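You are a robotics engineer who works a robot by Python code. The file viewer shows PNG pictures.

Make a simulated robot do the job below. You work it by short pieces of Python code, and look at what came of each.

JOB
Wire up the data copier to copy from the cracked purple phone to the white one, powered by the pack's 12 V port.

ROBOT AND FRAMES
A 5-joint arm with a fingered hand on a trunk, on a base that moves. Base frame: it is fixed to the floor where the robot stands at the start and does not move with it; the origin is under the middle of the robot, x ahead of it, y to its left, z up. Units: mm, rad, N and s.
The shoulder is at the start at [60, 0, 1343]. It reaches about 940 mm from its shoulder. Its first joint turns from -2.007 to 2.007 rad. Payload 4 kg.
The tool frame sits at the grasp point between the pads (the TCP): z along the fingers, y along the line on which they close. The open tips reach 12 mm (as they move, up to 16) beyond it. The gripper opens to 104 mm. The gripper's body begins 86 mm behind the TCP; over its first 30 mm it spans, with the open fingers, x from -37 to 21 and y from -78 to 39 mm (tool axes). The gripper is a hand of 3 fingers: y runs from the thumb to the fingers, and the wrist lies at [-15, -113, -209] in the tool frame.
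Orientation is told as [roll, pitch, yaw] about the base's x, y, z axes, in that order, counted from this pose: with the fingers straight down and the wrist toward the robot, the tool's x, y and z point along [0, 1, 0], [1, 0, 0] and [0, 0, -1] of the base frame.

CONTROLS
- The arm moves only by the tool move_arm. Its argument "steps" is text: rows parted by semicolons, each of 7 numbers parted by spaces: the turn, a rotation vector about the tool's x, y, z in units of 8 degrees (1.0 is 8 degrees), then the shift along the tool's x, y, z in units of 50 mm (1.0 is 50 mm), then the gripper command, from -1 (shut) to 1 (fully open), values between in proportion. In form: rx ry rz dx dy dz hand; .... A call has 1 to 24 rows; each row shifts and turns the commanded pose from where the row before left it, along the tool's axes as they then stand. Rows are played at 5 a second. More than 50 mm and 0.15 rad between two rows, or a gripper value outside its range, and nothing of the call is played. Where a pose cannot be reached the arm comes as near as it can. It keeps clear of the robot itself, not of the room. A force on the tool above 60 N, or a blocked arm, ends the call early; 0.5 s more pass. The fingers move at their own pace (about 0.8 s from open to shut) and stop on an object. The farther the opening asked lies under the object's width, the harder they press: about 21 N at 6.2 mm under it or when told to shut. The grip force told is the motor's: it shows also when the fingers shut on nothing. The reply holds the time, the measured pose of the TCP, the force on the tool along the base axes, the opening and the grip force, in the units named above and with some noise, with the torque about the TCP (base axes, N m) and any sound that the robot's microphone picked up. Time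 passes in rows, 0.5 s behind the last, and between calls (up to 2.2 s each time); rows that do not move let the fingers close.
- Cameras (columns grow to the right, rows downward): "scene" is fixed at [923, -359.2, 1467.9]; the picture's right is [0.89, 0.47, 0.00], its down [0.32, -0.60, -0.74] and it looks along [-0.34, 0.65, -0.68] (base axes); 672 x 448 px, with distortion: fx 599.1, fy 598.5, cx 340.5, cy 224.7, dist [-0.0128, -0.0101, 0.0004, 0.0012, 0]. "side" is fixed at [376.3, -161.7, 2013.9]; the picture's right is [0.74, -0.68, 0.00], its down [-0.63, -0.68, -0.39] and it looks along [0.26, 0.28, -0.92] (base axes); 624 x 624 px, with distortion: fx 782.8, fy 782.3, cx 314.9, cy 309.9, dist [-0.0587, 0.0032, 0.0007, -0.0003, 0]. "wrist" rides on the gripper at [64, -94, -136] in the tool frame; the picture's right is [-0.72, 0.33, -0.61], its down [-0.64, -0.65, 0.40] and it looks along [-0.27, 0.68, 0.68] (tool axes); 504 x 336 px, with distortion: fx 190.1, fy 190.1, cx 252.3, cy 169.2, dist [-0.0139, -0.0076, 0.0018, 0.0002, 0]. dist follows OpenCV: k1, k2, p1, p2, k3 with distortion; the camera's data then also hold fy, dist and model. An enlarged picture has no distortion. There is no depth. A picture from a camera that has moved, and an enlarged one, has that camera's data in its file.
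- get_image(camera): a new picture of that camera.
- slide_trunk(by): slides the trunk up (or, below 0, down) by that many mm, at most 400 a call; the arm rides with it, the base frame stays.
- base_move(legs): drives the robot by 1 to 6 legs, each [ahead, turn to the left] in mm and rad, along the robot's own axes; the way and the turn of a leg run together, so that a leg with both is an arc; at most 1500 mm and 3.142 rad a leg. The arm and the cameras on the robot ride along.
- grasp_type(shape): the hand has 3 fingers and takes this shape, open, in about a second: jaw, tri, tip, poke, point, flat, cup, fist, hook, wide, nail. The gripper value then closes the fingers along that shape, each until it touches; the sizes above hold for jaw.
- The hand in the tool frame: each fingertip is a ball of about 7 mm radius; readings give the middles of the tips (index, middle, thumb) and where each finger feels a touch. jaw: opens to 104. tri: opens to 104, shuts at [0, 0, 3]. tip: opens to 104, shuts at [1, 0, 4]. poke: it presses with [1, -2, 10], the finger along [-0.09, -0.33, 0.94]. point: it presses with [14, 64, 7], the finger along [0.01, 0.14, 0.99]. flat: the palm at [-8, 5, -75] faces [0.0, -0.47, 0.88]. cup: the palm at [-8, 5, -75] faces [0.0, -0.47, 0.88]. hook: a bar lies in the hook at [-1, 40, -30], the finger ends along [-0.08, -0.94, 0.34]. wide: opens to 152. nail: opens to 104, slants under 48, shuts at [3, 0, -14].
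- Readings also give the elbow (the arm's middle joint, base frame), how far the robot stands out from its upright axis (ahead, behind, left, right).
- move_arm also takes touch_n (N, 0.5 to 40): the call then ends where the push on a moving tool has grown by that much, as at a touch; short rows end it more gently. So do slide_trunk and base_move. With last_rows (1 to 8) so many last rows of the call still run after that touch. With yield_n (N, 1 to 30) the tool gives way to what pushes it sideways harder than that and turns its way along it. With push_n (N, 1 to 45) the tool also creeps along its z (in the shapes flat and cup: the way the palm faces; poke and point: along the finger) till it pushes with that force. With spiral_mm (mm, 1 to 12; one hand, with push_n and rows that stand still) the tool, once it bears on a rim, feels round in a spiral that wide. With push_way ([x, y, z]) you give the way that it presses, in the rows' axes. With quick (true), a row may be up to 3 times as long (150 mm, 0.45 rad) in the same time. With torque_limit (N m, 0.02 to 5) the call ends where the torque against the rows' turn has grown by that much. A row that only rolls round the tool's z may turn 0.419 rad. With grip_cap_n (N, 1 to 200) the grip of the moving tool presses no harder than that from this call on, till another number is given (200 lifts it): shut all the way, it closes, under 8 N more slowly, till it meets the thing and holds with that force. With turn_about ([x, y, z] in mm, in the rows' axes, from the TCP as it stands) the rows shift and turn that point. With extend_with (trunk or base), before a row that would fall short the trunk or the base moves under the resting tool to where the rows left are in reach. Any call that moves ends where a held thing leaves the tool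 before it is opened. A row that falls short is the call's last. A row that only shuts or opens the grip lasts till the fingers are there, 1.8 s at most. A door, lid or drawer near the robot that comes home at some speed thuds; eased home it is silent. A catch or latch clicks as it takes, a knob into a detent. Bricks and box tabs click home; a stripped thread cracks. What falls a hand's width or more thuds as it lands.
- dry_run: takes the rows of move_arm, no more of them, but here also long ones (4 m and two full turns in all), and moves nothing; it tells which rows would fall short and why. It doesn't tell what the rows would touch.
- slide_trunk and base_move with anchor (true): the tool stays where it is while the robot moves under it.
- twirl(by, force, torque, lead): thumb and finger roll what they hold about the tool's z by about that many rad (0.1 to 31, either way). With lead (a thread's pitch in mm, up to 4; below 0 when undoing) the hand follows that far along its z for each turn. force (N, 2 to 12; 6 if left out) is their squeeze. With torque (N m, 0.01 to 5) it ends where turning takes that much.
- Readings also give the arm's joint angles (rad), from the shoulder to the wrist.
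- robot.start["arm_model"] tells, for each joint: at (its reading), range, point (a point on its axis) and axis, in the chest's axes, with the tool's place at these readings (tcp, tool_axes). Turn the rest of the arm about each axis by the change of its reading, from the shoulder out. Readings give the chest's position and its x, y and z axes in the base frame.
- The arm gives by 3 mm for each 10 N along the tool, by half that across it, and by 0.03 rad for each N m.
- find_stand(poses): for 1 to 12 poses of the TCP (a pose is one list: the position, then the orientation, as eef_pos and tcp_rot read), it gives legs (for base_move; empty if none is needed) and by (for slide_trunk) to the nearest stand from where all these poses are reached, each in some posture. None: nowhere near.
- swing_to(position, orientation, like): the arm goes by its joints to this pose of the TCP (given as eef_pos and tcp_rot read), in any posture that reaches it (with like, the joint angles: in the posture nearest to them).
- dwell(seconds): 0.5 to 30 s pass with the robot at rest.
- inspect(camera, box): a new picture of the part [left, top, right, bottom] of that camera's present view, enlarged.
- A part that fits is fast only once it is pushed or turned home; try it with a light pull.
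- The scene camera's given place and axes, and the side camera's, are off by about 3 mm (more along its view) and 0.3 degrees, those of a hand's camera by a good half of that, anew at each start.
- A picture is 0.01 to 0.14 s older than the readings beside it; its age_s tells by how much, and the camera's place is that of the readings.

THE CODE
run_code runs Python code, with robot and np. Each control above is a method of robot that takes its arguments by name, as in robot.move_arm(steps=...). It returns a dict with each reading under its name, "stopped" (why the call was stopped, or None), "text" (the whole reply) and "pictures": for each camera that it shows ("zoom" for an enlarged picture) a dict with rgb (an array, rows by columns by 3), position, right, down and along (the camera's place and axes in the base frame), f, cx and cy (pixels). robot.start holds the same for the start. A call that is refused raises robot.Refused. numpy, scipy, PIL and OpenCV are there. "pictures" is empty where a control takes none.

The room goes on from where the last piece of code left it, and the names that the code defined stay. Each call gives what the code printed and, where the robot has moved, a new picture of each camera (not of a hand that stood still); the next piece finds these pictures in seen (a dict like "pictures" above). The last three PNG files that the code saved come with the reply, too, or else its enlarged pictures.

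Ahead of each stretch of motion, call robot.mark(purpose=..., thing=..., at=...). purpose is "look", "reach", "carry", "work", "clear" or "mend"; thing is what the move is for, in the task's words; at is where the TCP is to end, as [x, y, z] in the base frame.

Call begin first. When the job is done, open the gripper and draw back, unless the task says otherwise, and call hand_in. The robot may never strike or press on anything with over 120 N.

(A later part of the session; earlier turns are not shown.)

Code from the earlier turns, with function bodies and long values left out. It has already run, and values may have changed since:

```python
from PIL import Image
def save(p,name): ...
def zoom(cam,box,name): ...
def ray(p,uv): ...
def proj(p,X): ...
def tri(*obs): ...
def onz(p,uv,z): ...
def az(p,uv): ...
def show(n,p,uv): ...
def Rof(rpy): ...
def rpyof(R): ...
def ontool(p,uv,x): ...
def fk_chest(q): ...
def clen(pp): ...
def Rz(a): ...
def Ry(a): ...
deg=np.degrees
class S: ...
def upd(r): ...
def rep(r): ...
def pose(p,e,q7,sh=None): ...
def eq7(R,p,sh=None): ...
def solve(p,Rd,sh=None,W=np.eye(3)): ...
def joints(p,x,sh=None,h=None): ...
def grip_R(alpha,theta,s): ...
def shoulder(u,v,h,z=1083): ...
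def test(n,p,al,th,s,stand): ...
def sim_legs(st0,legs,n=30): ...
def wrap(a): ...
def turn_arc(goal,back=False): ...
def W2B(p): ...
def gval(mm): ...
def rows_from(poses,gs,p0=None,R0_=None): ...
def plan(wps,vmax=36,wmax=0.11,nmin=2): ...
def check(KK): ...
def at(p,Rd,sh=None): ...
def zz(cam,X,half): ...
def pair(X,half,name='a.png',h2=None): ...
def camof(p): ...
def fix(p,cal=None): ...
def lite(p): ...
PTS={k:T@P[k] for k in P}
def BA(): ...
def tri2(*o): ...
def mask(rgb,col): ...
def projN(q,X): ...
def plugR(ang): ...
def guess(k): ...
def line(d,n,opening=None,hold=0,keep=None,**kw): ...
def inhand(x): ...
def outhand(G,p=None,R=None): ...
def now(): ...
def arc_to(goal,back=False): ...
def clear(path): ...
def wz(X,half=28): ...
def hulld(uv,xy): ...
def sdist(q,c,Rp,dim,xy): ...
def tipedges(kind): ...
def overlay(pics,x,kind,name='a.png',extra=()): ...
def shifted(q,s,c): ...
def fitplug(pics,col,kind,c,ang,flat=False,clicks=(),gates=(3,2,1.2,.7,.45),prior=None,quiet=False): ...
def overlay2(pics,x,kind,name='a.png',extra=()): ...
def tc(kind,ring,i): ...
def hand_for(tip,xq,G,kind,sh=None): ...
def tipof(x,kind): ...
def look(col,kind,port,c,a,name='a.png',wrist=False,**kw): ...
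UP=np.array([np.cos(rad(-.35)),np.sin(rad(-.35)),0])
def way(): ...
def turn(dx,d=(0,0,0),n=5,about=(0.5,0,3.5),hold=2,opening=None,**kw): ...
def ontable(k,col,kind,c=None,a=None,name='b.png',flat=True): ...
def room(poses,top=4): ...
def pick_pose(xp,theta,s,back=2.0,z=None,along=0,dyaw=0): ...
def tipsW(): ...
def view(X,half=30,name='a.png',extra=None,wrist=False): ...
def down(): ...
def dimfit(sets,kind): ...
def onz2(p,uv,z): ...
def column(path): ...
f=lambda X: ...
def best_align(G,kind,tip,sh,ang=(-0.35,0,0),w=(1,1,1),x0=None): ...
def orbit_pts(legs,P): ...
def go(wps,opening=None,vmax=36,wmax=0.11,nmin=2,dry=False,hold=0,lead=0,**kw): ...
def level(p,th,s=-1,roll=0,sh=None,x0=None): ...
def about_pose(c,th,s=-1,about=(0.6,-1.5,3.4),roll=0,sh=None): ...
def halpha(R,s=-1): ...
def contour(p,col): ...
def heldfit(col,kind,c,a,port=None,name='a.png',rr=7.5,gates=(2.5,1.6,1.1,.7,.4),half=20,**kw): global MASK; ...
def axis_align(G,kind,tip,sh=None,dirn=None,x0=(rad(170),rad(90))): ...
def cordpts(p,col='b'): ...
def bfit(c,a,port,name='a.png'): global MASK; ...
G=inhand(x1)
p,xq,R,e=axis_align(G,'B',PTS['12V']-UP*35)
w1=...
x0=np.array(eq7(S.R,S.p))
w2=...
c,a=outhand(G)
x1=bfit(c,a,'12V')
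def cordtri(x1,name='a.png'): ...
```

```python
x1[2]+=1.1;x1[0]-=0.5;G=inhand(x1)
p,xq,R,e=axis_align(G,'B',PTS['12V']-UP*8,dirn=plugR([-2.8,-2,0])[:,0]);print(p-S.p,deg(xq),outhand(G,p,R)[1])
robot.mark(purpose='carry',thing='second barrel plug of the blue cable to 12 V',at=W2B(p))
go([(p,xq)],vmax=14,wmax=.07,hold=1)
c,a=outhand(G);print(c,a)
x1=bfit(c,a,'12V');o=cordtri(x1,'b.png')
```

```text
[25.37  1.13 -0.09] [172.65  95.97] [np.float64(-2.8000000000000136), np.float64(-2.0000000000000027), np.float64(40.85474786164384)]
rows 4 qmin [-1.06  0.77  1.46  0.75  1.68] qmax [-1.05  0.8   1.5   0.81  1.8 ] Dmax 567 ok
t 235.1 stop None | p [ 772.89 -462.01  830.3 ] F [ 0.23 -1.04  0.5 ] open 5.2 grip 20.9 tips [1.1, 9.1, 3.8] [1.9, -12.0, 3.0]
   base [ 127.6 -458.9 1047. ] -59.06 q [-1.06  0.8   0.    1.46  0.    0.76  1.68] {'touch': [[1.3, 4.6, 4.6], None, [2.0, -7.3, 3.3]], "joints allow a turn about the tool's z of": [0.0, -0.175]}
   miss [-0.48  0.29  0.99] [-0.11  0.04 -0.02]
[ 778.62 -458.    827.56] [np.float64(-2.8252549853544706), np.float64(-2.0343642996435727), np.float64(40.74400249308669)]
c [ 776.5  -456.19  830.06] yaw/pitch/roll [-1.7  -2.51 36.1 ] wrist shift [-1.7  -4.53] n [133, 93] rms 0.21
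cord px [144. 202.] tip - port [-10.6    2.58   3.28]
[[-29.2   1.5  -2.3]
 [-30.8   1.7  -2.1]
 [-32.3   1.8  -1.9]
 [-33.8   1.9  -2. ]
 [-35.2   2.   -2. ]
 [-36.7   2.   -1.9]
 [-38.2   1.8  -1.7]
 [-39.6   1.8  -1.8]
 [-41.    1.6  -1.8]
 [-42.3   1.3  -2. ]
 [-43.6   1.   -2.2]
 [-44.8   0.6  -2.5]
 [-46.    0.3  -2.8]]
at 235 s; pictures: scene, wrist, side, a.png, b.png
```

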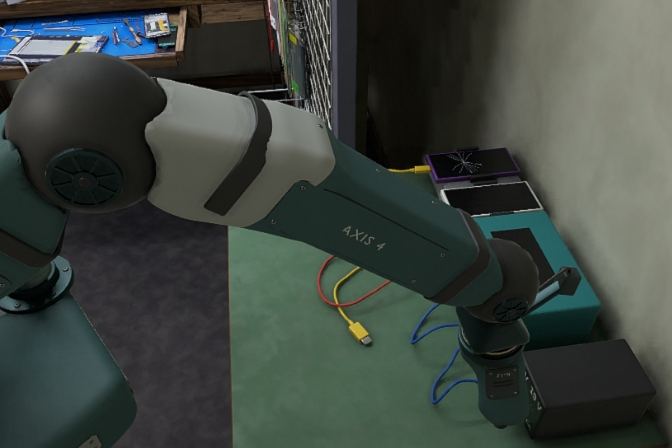

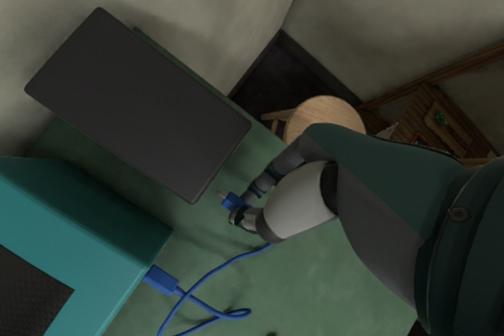

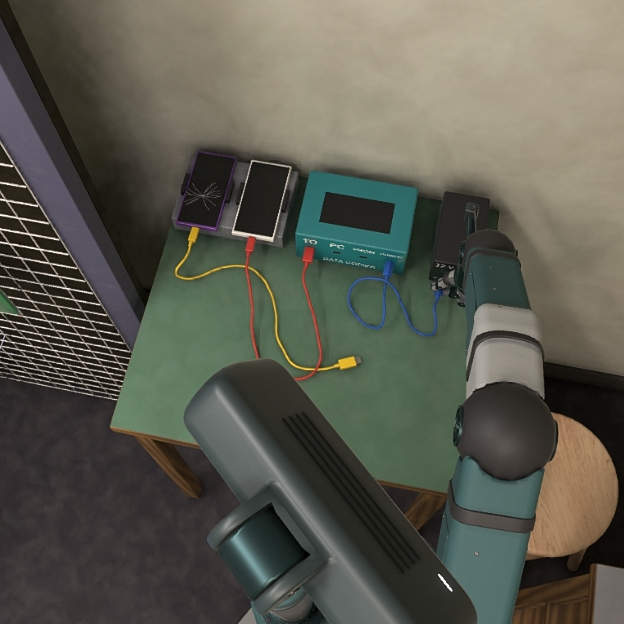

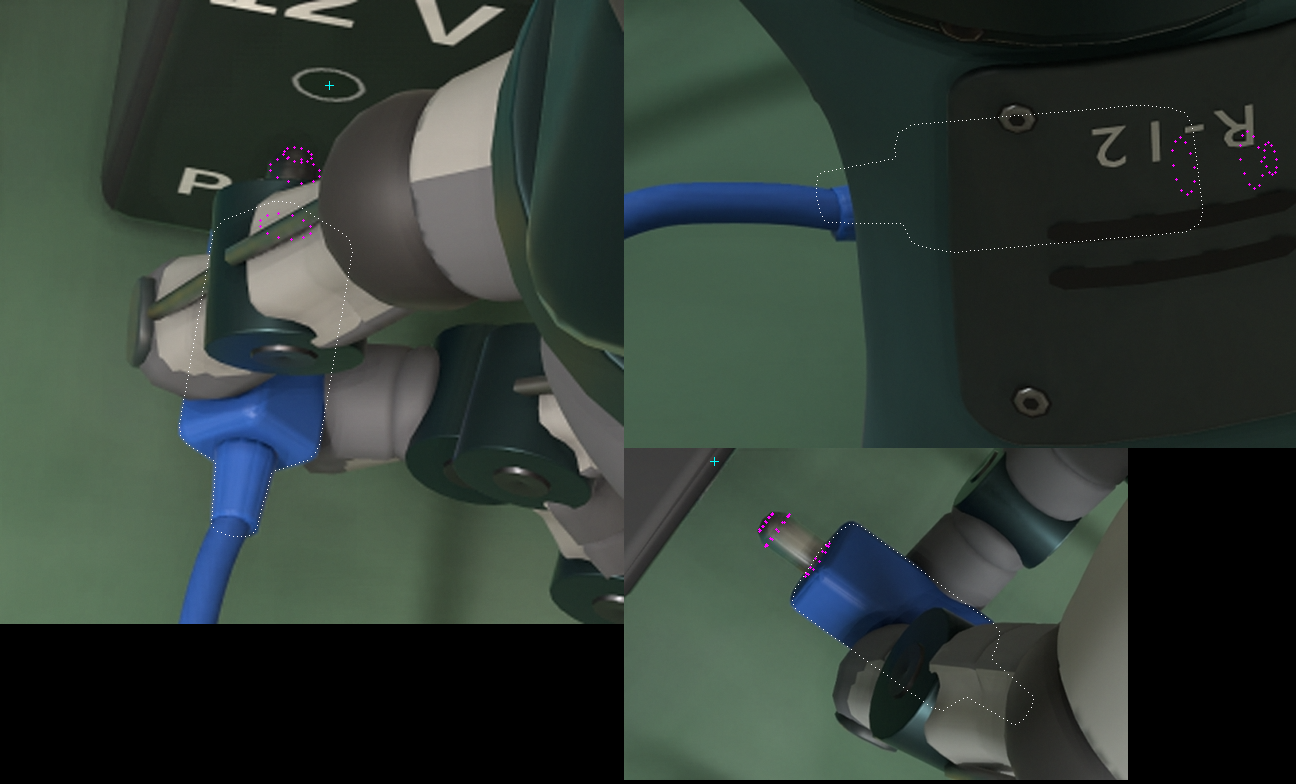

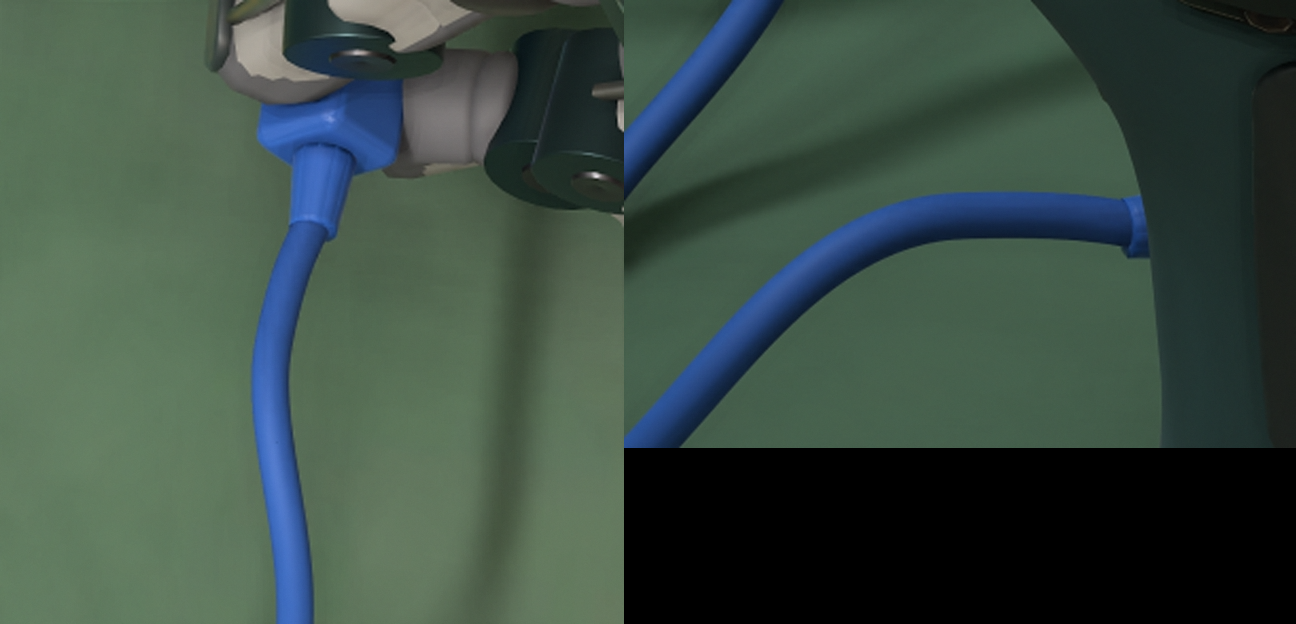

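```python
ct=x1[:3]-plugR(x1[3:6])[:,0]*36;a_,b_=pair(ct,16,'b.png')
be=tri2((a_,(314,226)),(b_,(1131-624,227)));print(be)
be=be[0];Lb=np.linalg.norm(be-(x1[:3]+[1.5,0,-3]));print(Lb)
x2=heldfit('b','B',x1[:3]+[1.5,0,-3],[-2,-2.5,39],'12V',gates=(1.6,1.1,.7,.4),prior=lambda x_:np.r_[(x_[6:8]-np.array([.8,-1.3]))*.7,(x_[5]-40)*.2,np.repeat((plugR(x_[3:6]).T@(be-x_[:3]))[1:],10)])
```

```text
(array([ 755.45, -455.89,  828.24]), [0.02, 0.02])
22.579037691304
c [ 777.82 -456.3   827.1 ] yaw/pitch/roll [-1.32 -2.79 39.96] wrist shift [-0.5  -3.32] n [151, 32, 101] rms 0.14
balls in plug [array([ -2.65, -11.7 ,   2.9 ]), array([-3.28,  9.42,  2.82])] hand alpha 0.9
tip - port [-9.28  2.62  0.2 ]
at 235 s; pictures: b.png, a.png
```

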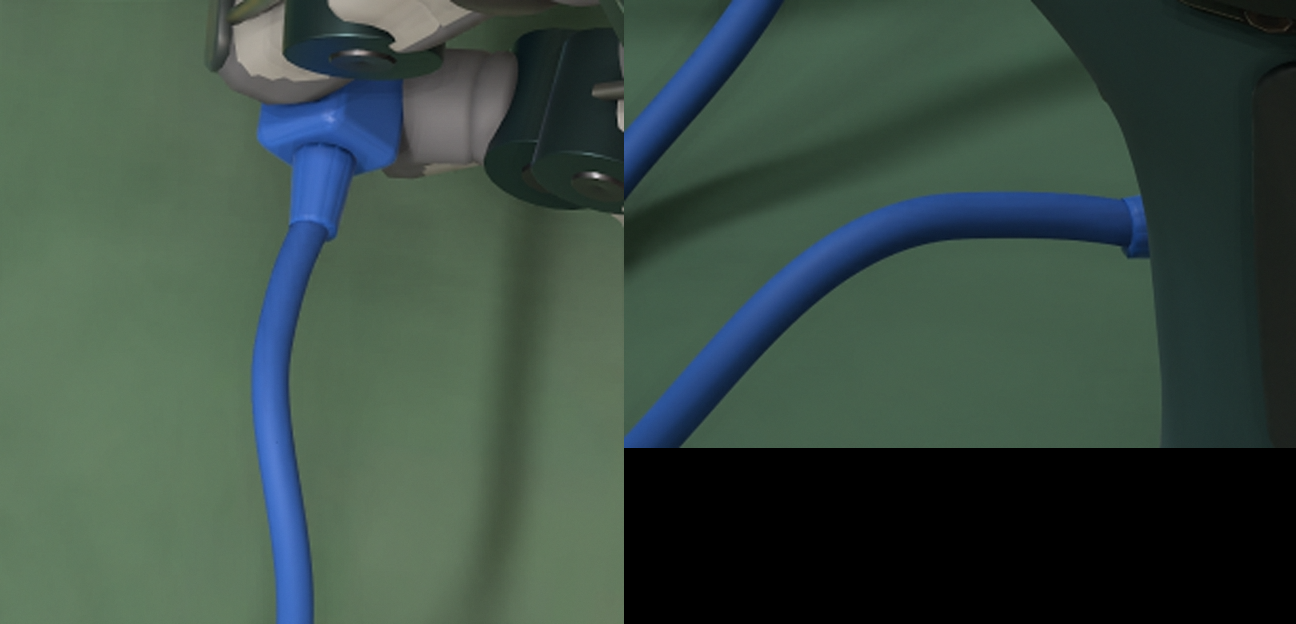

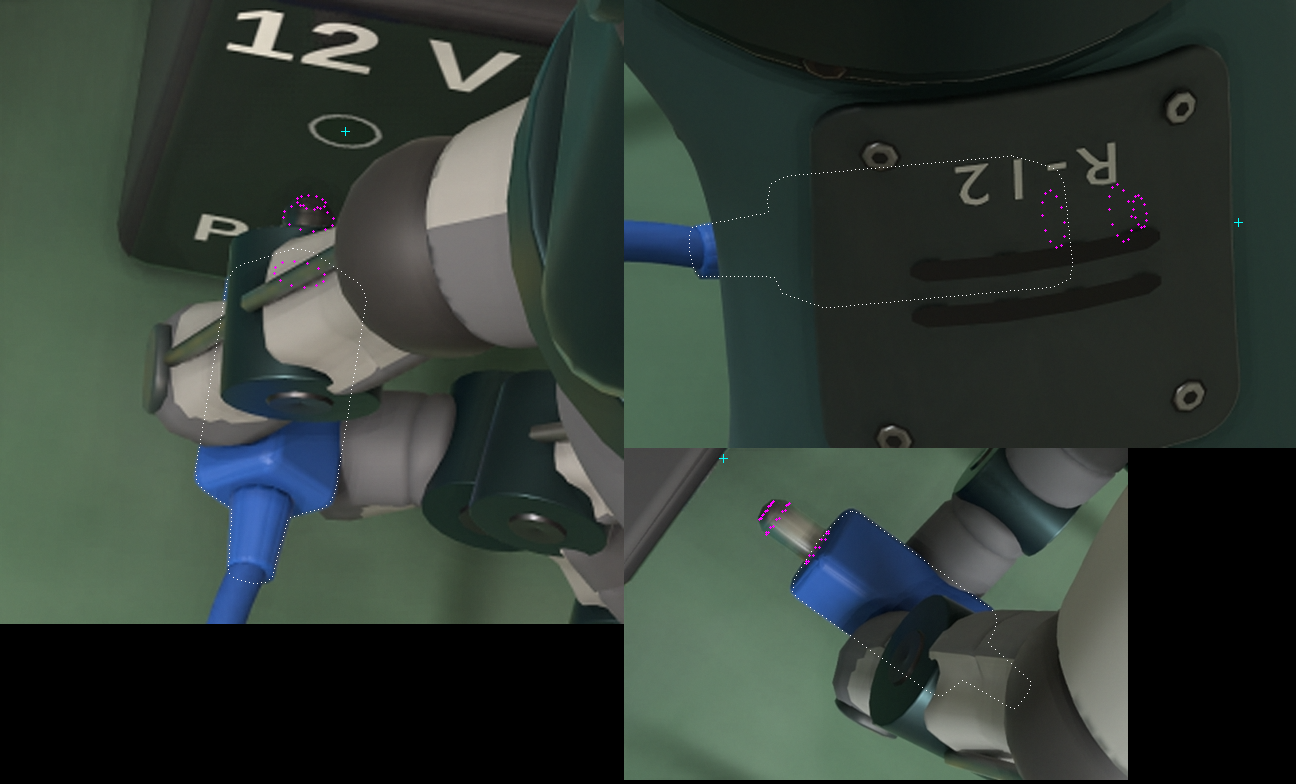

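```python
G=inhand(x2)
robot.mark(purpose='work',thing='barrel plug of the blue cable into 12 V',at=W2B(S.p+[18,-2.6,0]))
line((6,-2.6,-0.2),2,hold=0)
line(UP*9,4,hold=0,touch_n=4)
c,a=outhand(G);print(c,a)
x2=heldfit('b','B',c,a,'12V',gates=(3,1.6,1.1,.7,.4),prior=lambda x_:np.r_[(x_[6:8]-np.array([.5,-2]))*.7,(x_[5]-40)*.2])
```

```text
t 236.0 stop None | p [ 778.73 -464.2   831.  ] F [ 0.42 -0.44 -0.9 ] open 5.3 grip 21.2 tips [1.1, 9.1, 3.8] [0.2, -12.0, 2.2]
   base [ 127.6 -458.9 1047. ] -59.06 q [-1.05  0.81  0.    1.43  0.    0.77  1.67] {'touch': [[1.1, 4.9, 4.0], None, [0.8, -6.5, 2.6]], "joints allow a turn about the tool's z of": [0.0, -0.175]}
   went [ 5.84 -2.19  0.7 ]
t 237.2 stop None | p [ 786.25 -463.78  831.  ] F [-3.15 -0.91  0.2 ] open 4.9 grip 21.3 tips [1.1, 9.1, 3.8] [-3.1, -11.3, 2.3]
   base [ 127.46 -458.92 1047.  ] -59.06 q [-1.05  0.83  0.    1.39  0.    0.79  1.67] {'touch': [[-0.1, 5.4, 4.4], None, [-1.0, -6.3, 3.3]], "joints allow a turn about the tool's z of": [0.0, -0.175]}
   went [7.52 0.42 0.  ]
[ 791.14 -458.04  827.79] [np.float64(-1.0957966916485613), np.float64(-2.9269235227549286), np.float64(40.01694747472356)]
c [ 790.12 -455.47  834.28] yaw/pitch/roll [10.   35.23 28.28] wrist shift [ 3.4  -6.19] n [50, 17, 87] rms 0.39
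balls in plug [array([-10.3 , -14.56,  -0.1 ]), array([-4.31,  5.27,  2.55])] hand alpha 1.0
tip - port [-1.43  7.24 21.74]
at 237 s; pictures: scene, wrist, side, a.png
```

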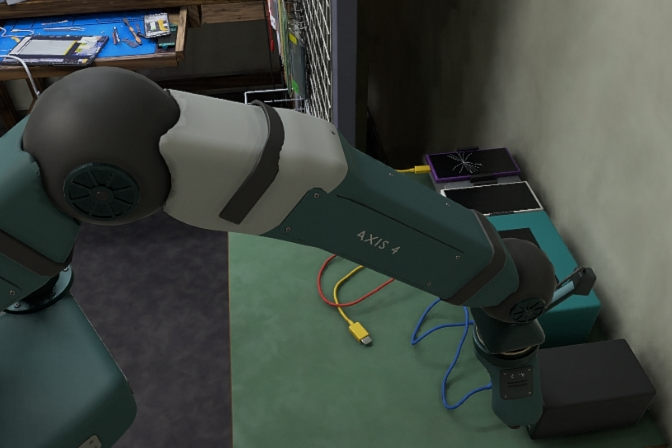

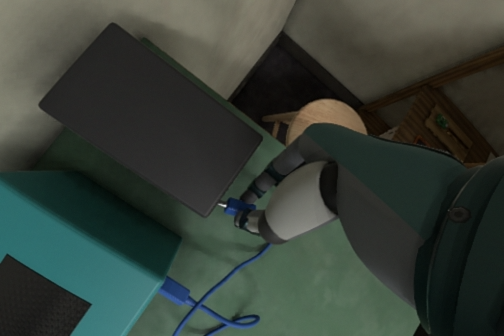

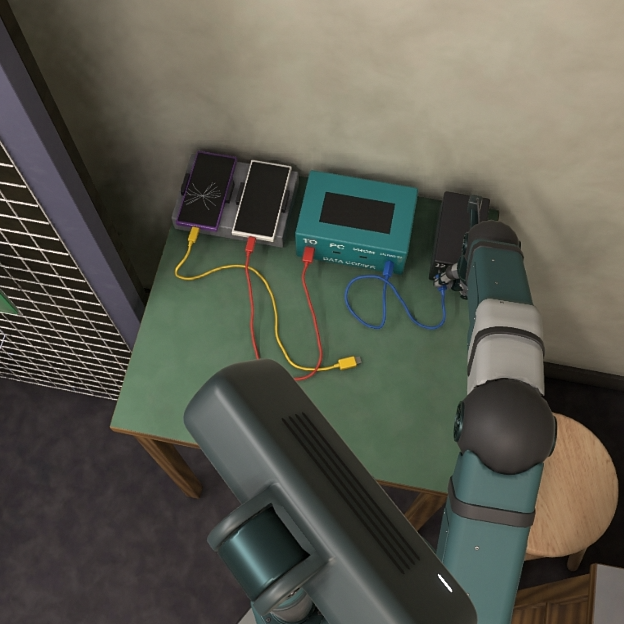

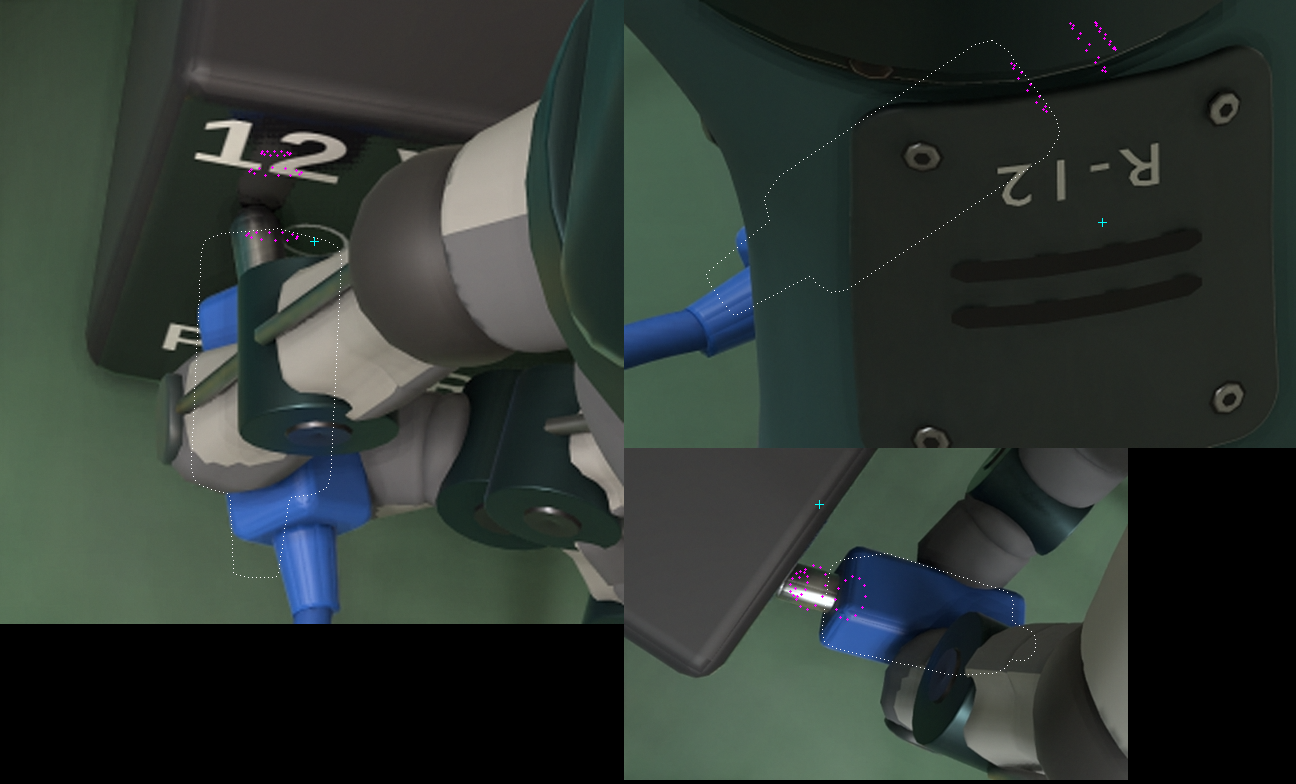

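```python
robot.mark(purpose='mend',thing='barrel plug of the blue cable, missed 12 V',at=W2B(S.p-UP*8))
line(-UP*9,2,hold=2)
pics=view(S.p+[3,5,-3],22,'a.png',wrist=True)
```

```text
t 238.1 stop None | p [ 777.   -464.54  831.6 ] F [-0.8   0.09  0.1 ] open 4.9 grip 20.2 tips [1.1, 9.1, 3.8] [-0.6, -11.5, 2.7]
   base [ 127.6 -458.9 1047. ] -59.06 q [-1.05  0.81  0.    1.44  0.    0.77  1.67] {'mean force': [0.16, -0.21, -0.04], 'touch': [[0.9, 4.9, 4.2], None, [1.5, -6.9, 3.0]], "joints allow a turn about the tool's z of": [0.0, -0.175]}
   went [-9.25 -0.76  0.6 ]
at 238 s; pictures: scene, wrist, side, a.png
```

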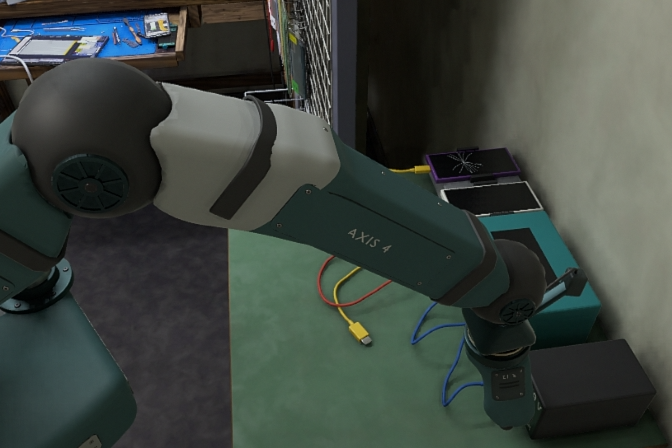

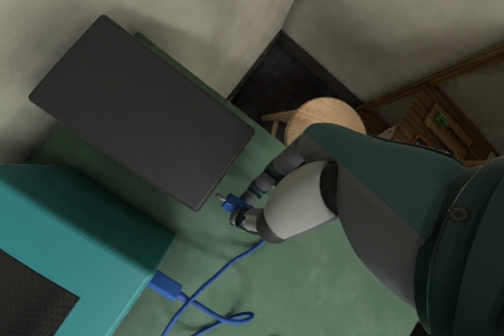

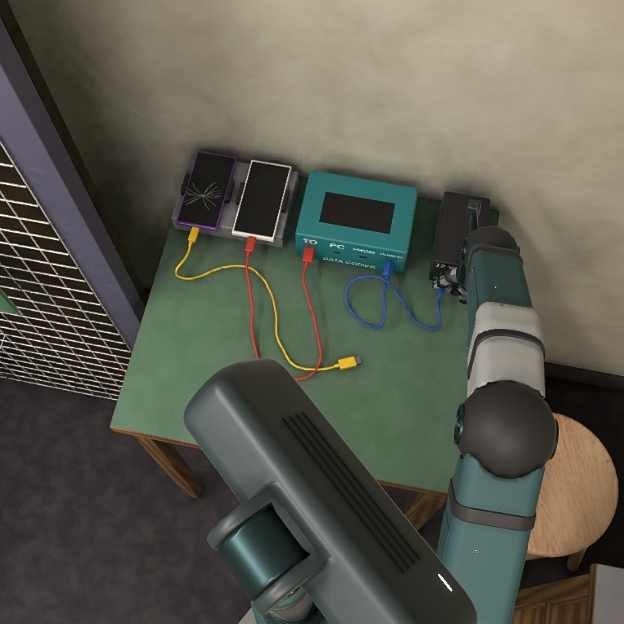

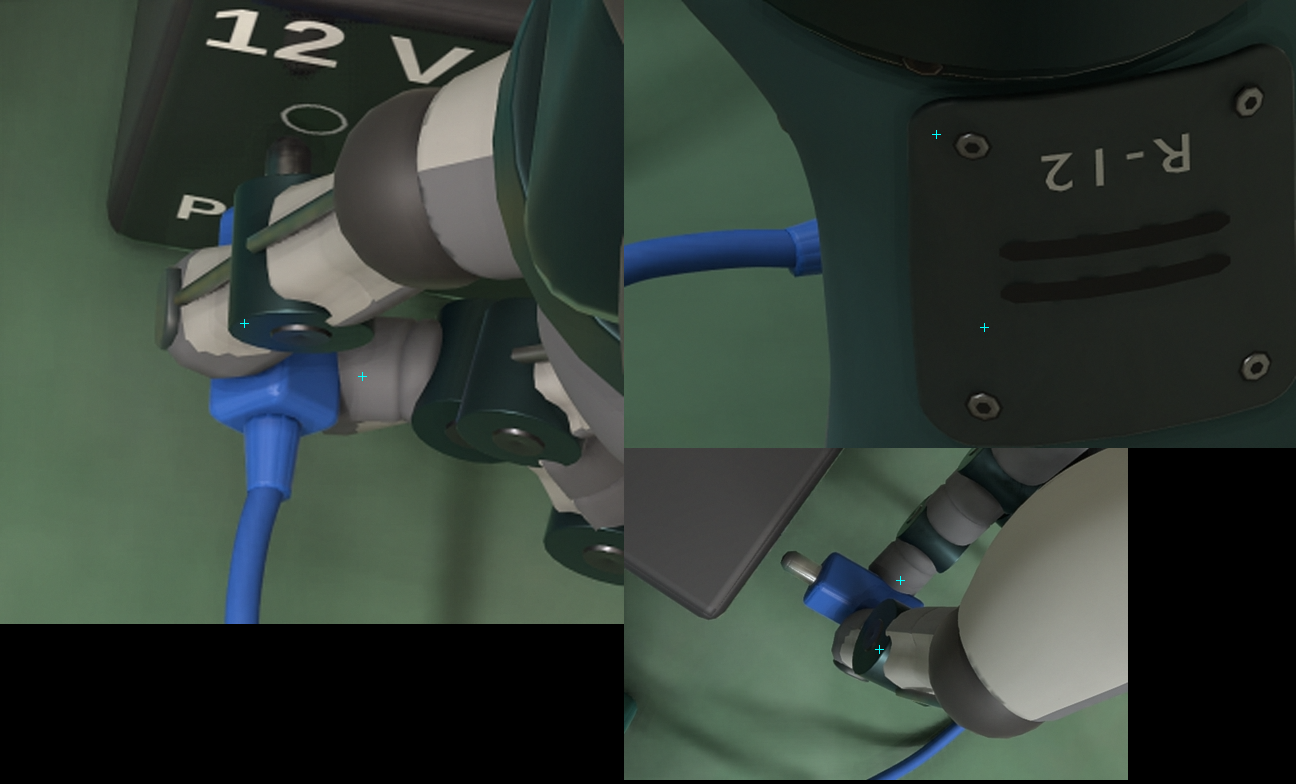

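```python
be=tri2((pics[0],(268,491)),(pics[1],(797-624,250)));print(be);be=be[0]
a0=[6,2.5,40];c0=be+plugR(a0)[:,0]*22.6
x2=heldfit('b','B',c0,a0,'12V',gates=(2.5,1.6,1.1,.7,.4),prior=lambda x_:np.r_[(x_[6:8]-np.array([.5,-2]))*.5,(x_[5]-40)*.2,np.repeat((plugR(x_[3:6]).T@(be-x_[:3]))[1:],10)])
```

```text
(array([ 760.19, -460.05,  827.49]), [0.28, 0.28])
c [ 782.33 -458.32  827.97] yaw/pitch/roll [ 4.46  1.12 39.66] wrist shift [-0.54 -2.27] n [157, 48, 106] rms 0.1
balls in plug [array([ -4.51, -11.39,   3.4 ]), array([-5.15,  9.3 ,  3.35])] hand alpha 1.0
tip - port [-4.81  2.91  2.64]
at 238 s; pictures: a.png
```

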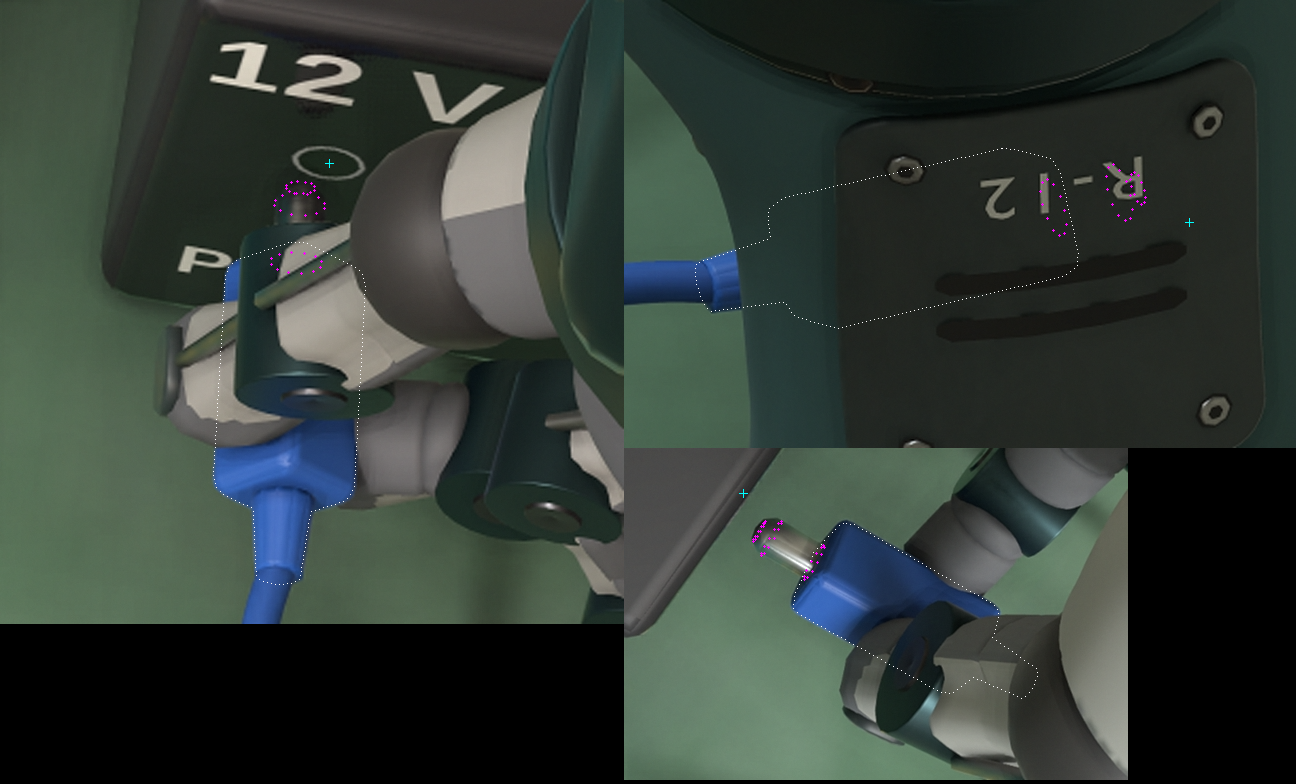

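```python
G=inhand(x2);x0=np.array(eq7(S.R,S.p));tip=tipof(x2,'B')
p,xq,R,e=axis_align(G,'B',PTS['12V']-UP*3,dirn=plugR([-2,-1.5,0])[:,0]);print(deg(xq-x0))
turn(xq-x0,d=PTS['12V']-UP*3-tip,n=3,about=S.R.T@(tip-S.p),hold=2)
c,a=outhand(G);print(c,a)
x2=heldfit('b','B',c,a,'12V',gates=(3,1.6,1.1,.7,.4),prior=lambda x_:np.r_[(x_[6:8]-np.array([0,-2.2]))*.7,(x_[5]-40)*.2])
o=cordtri(x2,'b.png')
```

```text
[2.63 6.74]
   turn [ 0.64  2.64 -6.46] cam z 999.7
t 239.2 stop None | p [ 778.27 -463.99  829.3 ] F [ 0.48 -0.36  0.3 ] open 4.9 grip 20.8 tips [1.1, 9.1, 3.8] [0.2, -12.5, 3.2]
   base [ 127.6 -458.9 1047. ] -59.06 q [-1.06  0.83  0.    1.39  0.    0.83  1.79] {'mean force': [-0.25, -0.15, -0.48], 'touch': [[0.8, 5.4, 3.6], None, [1.5, -6.7, 3.0]], "joints allow a turn about the tool's z of": [0.0, -0.524]}
   went [ 1.28  0.55 -2.3 ] mean F [-0.29  0.03 -0.48]
[ 784.12 -458.36  825.5 ] [np.float64(-2.0351540822826184), np.float64(-1.3279951835633643), np.float64(40.36570605263335)]
c [ 783.95 -459.01  827.06] yaw/pitch/roll [-2.29 -0.18 37.97] wrist shift [-0.55 -2.75] n [142, 25, 107] rms 0.12
balls in plug [array([ -4.41, -11.92,   1.38]), array([-3.92,  9.69,  1.83])] hand alpha -7.4
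tip - port [-3.13 -0.48  1.21]
[[-30.7   1.7   0.9]
 [-32.2   1.9   0.9]
 [-33.7   2.    1. ]
 [-35.2   2.    1.2]
 [-36.7   2.1   1.2]
 [-38.2   2.    1.5]
 [-39.6   2.    1.4]
 [-41.    1.8   1.5]
 [-42.4   1.6   1.4]
 [-43.7   1.3   1.3]
 [-44.9   1.    1.1]
 [-46.1   0.6   0.7]]
at 239 s; pictures: scene, wrist, side, a.png, b.png
```

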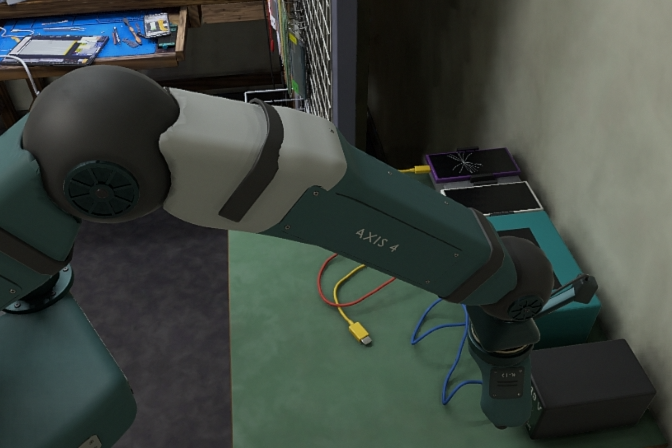

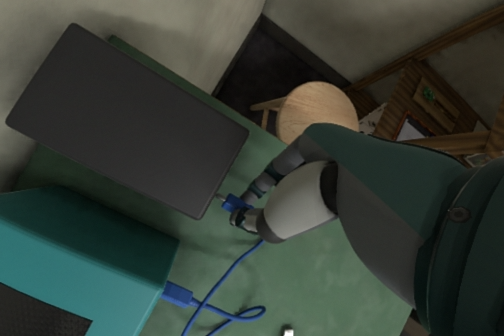

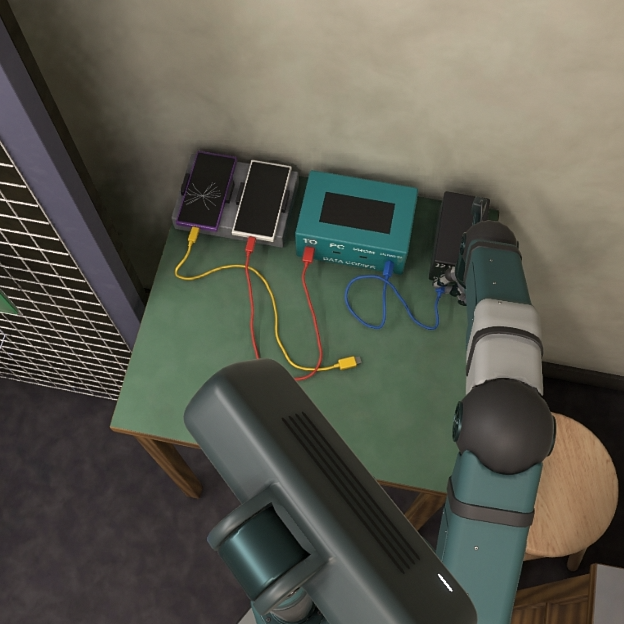

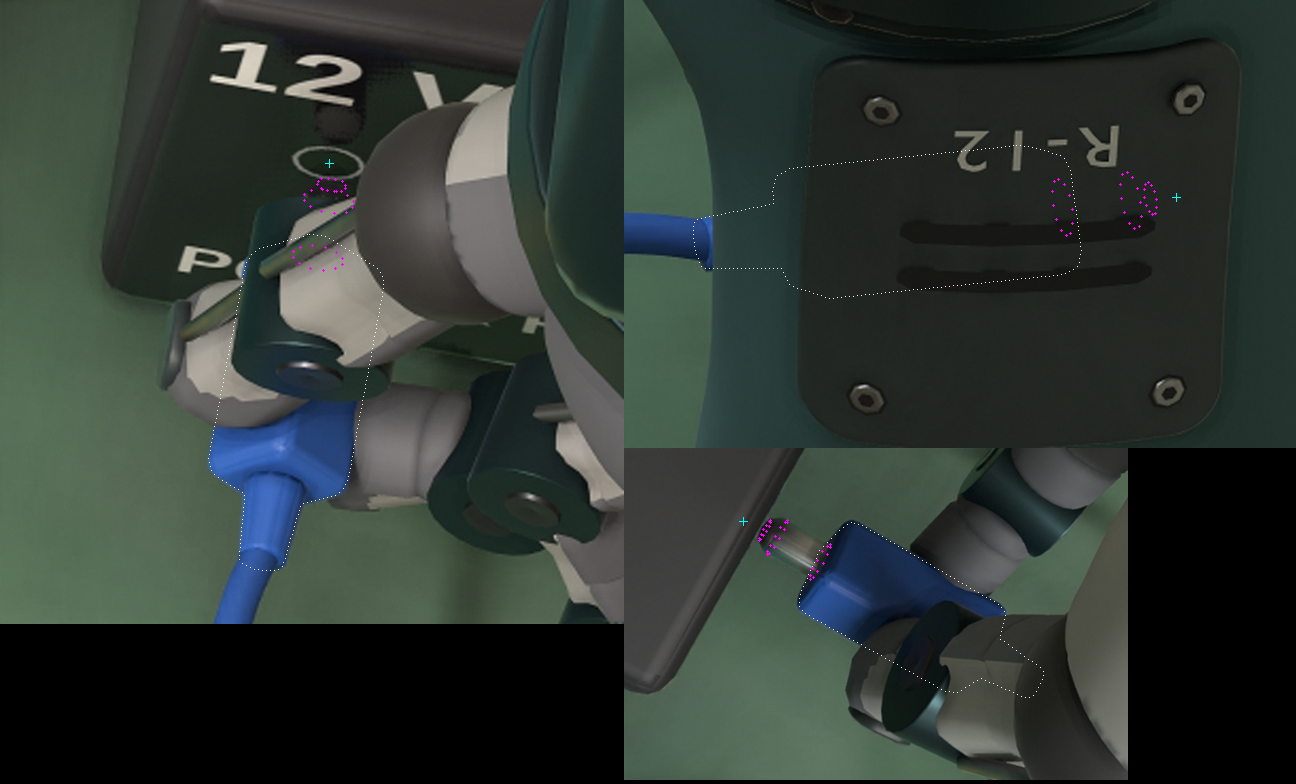

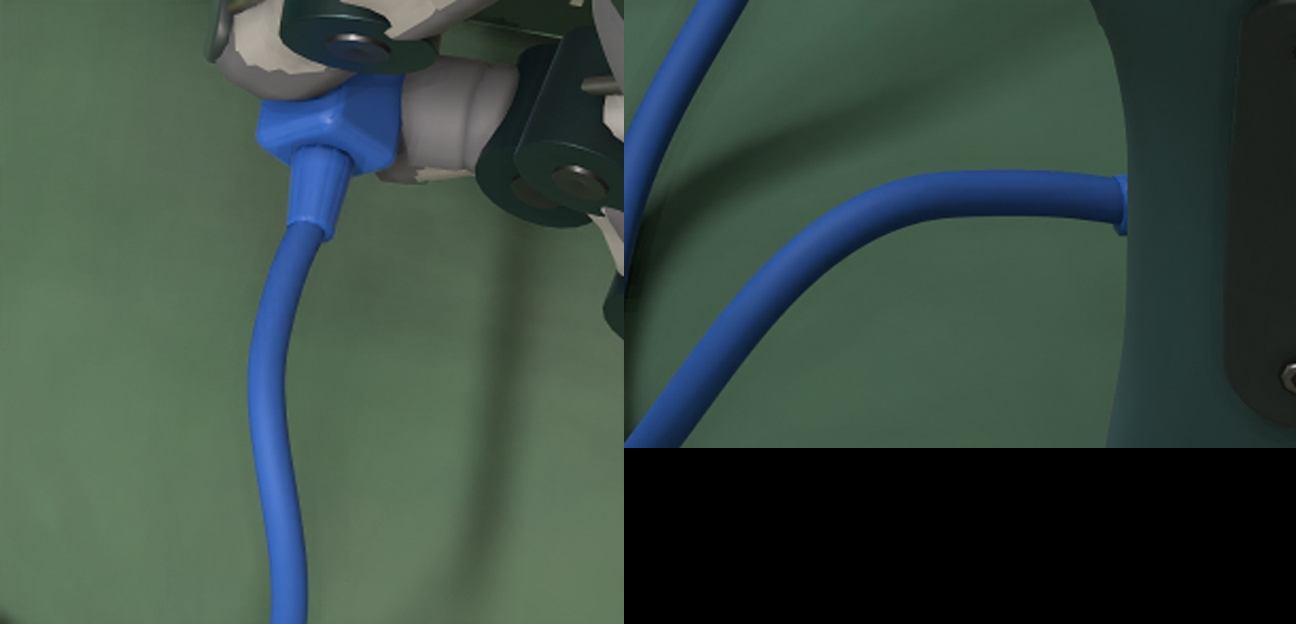

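```python
G=inhand(x2)
robot.mark(purpose='work',thing='barrel plug of the blue cable into 12 V',at=W2B(S.p+[12,0,-1.3]))
line((1.0,0.2,-1.4),1,hold=1)
line(UP*6,3,hold=0,touch_n=3)
c,a=outhand(G);print(c,a)
x2=heldfit('b','B',c,a,'12V',gates=(3,1.6,1.1,.7,.4),prior=lambda x_:np.r_[(x_[6:8]-np.array([0,-2.2]))*.7,(x_[5]-40)*.2])
```

```text
t 239.8 stop None | p [ 780.04 -462.93  827.3 ] F [-0.42 -0.56 -0.4 ] open 4.9 grip 20.6 tips [1.1, 9.1, 3.8] [0.2, -12.5, 3.2]
   base [ 127.66 -458.82 1047.  ] -59.06 q [-1.06  0.84  0.    1.39  0.    0.83  1.79] {'touch': [[0.8, 4.8, 3.7], None, [1.1, -6.7, 2.3]], "joints allow a turn about the tool's z of": [0.0, -0.524]}
   went [ 1.77  1.06 -2.  ]
t 241.2 stop stopped in row 3: the force on the tool changed by as much as was asked; the commanded pose now lies on the row's line, as far along as the tool got | p [ 786.02 -462.74  828.6 ] F [-0.34 -0.12  1.1 ] open 4.9 grip 21.2 tips [1.4, 8.4, 4.3] [-0.2, -12.7, 3.0]
   base [ 127.46 -458.92 1047.  ] -59.06 q [-1.06  0.85  0.    1.36  0.    0.84  1.79] {'touch': [[1.3, 5.0, 4.7], None, [-0.5, -6.9, 2.7]], "joints allow a turn about the tool's z of": [0.0, -0.524], 'stopped in row 3': "the force on the tool changed by as much as was asked; the commanded pose now lies on the row's line, as far along as the tool got"}
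   went [5.98 0.19 1.3 ]
[ 791.71 -457.76  826.36] [np.float64(-2.3043171676806233), np.float64(-0.09248152894476253), np.float64(37.96176980055313)]
c [ 789.19 -458.44  826.39] yaw/pitch/roll [-2.29  2.79 39.77] wrist shift [ 0.41 -0.16] n [167, 36, 28] rms 0.15
balls in plug [array([ -1.81, -10.57,   0.84]), array([-1.46, 10.62,  1.2 ])] hand alpha -7.3
tip - port [2.08 0.09 1.73]
at 241 s; pictures: scene, wrist, side, a.png
```

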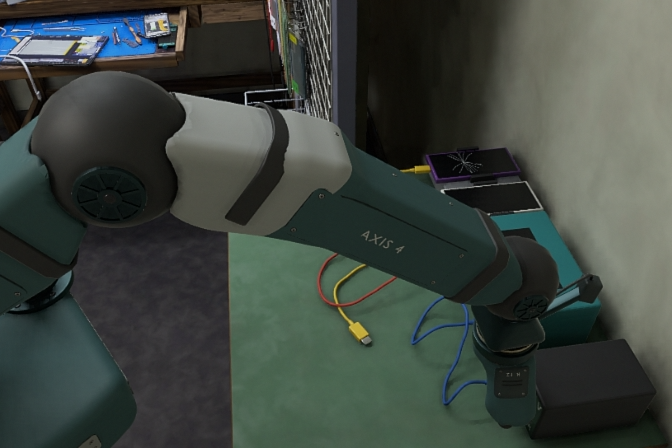

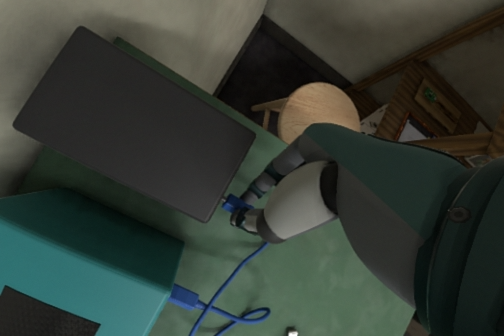

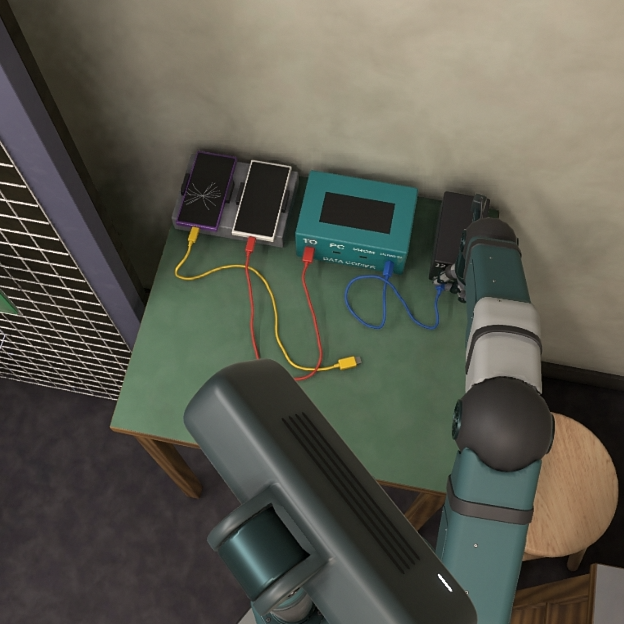

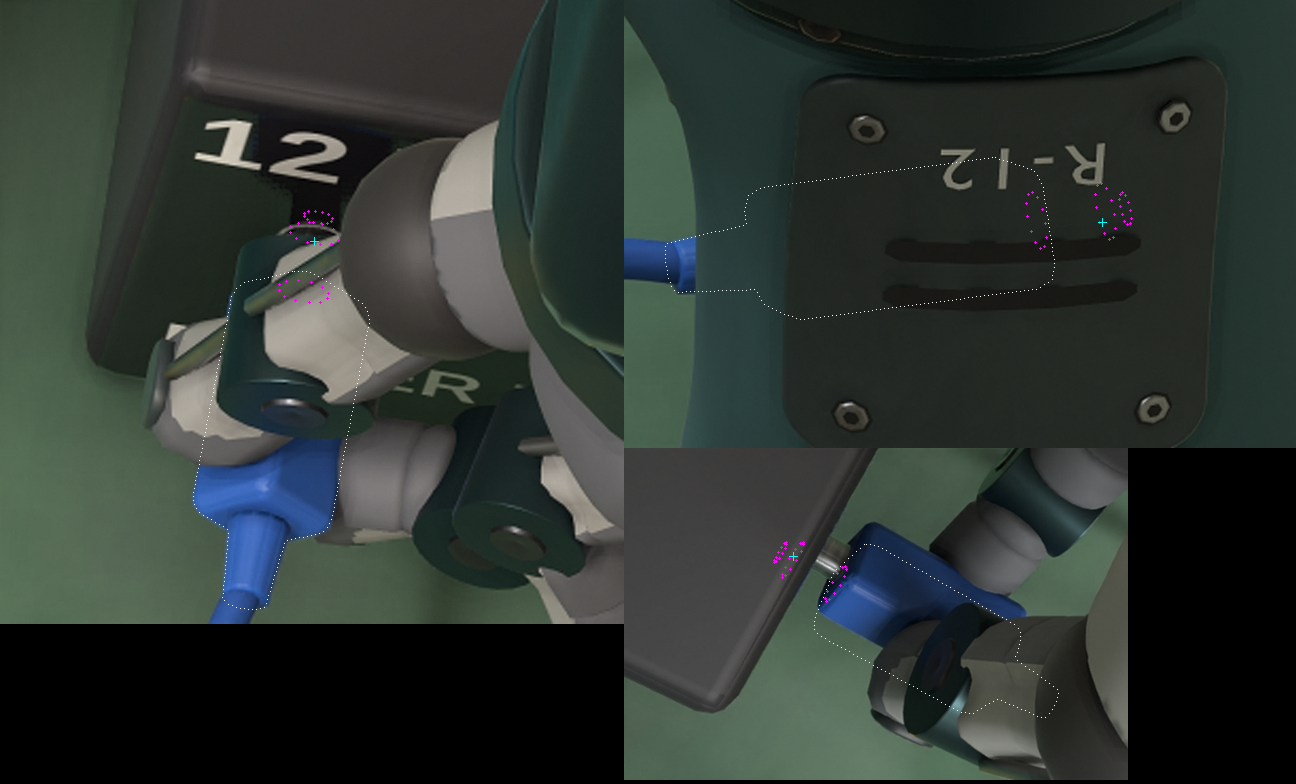

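```python
r=turn((0,0),d=(0,0,0),n=1,hold=3,push_n=6,push_way=way())
x2=heldfit('b','B',x2[:3]+[1.5,0,0],[-1,1,40],'12V',gates=(4,3,1.6,1.1,.7,.4),prior=lambda x_:np.r_[(x_[6:8]-np.array([0,-2.2]))*.3,(x_[5]-40)*.2])
```

```text
turn [-0.  0.  0.] cam z 998.3
t 242.2 stop None | p [ 784.88 -462.77  827.6 ] F [-4.53 -0.76  0.7 ] open 4.9 grip 21.0 tips [0.6, 8.4, 4.3] [-0.2, -12.7, 3.0]
   base [ 127.73 -459.24 1047.2 ] -59.06 q [-1.06  0.85  0.    1.36  0.    0.85  1.79] {'mean force': [-2.38, -2.6, 1.01], 'touch': [[0.7, 5.3, 3.3], None, [-0.2, -6.8, 2.9]], "joints allow a turn about the tool's z of": [0.0, -0.524]}
   went [-1.14 -0.03 -1.  ] mean F [-3.46 -0.68  1.01]
c [ 789.54 -458.16  825.63] yaw/pitch/roll [-2.91  3.25 37.93] wrist shift [-0.33 -2.24] n [140, 43, 86] rms 0.12
balls in plug [array([ -4.07, -10.92,   0.52]), array([-2.96, 10.17,  1.69])] hand alpha -7.4
tip - port [2.41 0.12 1.16]
at 242 s; pictures: scene, wrist, side, a.png
```

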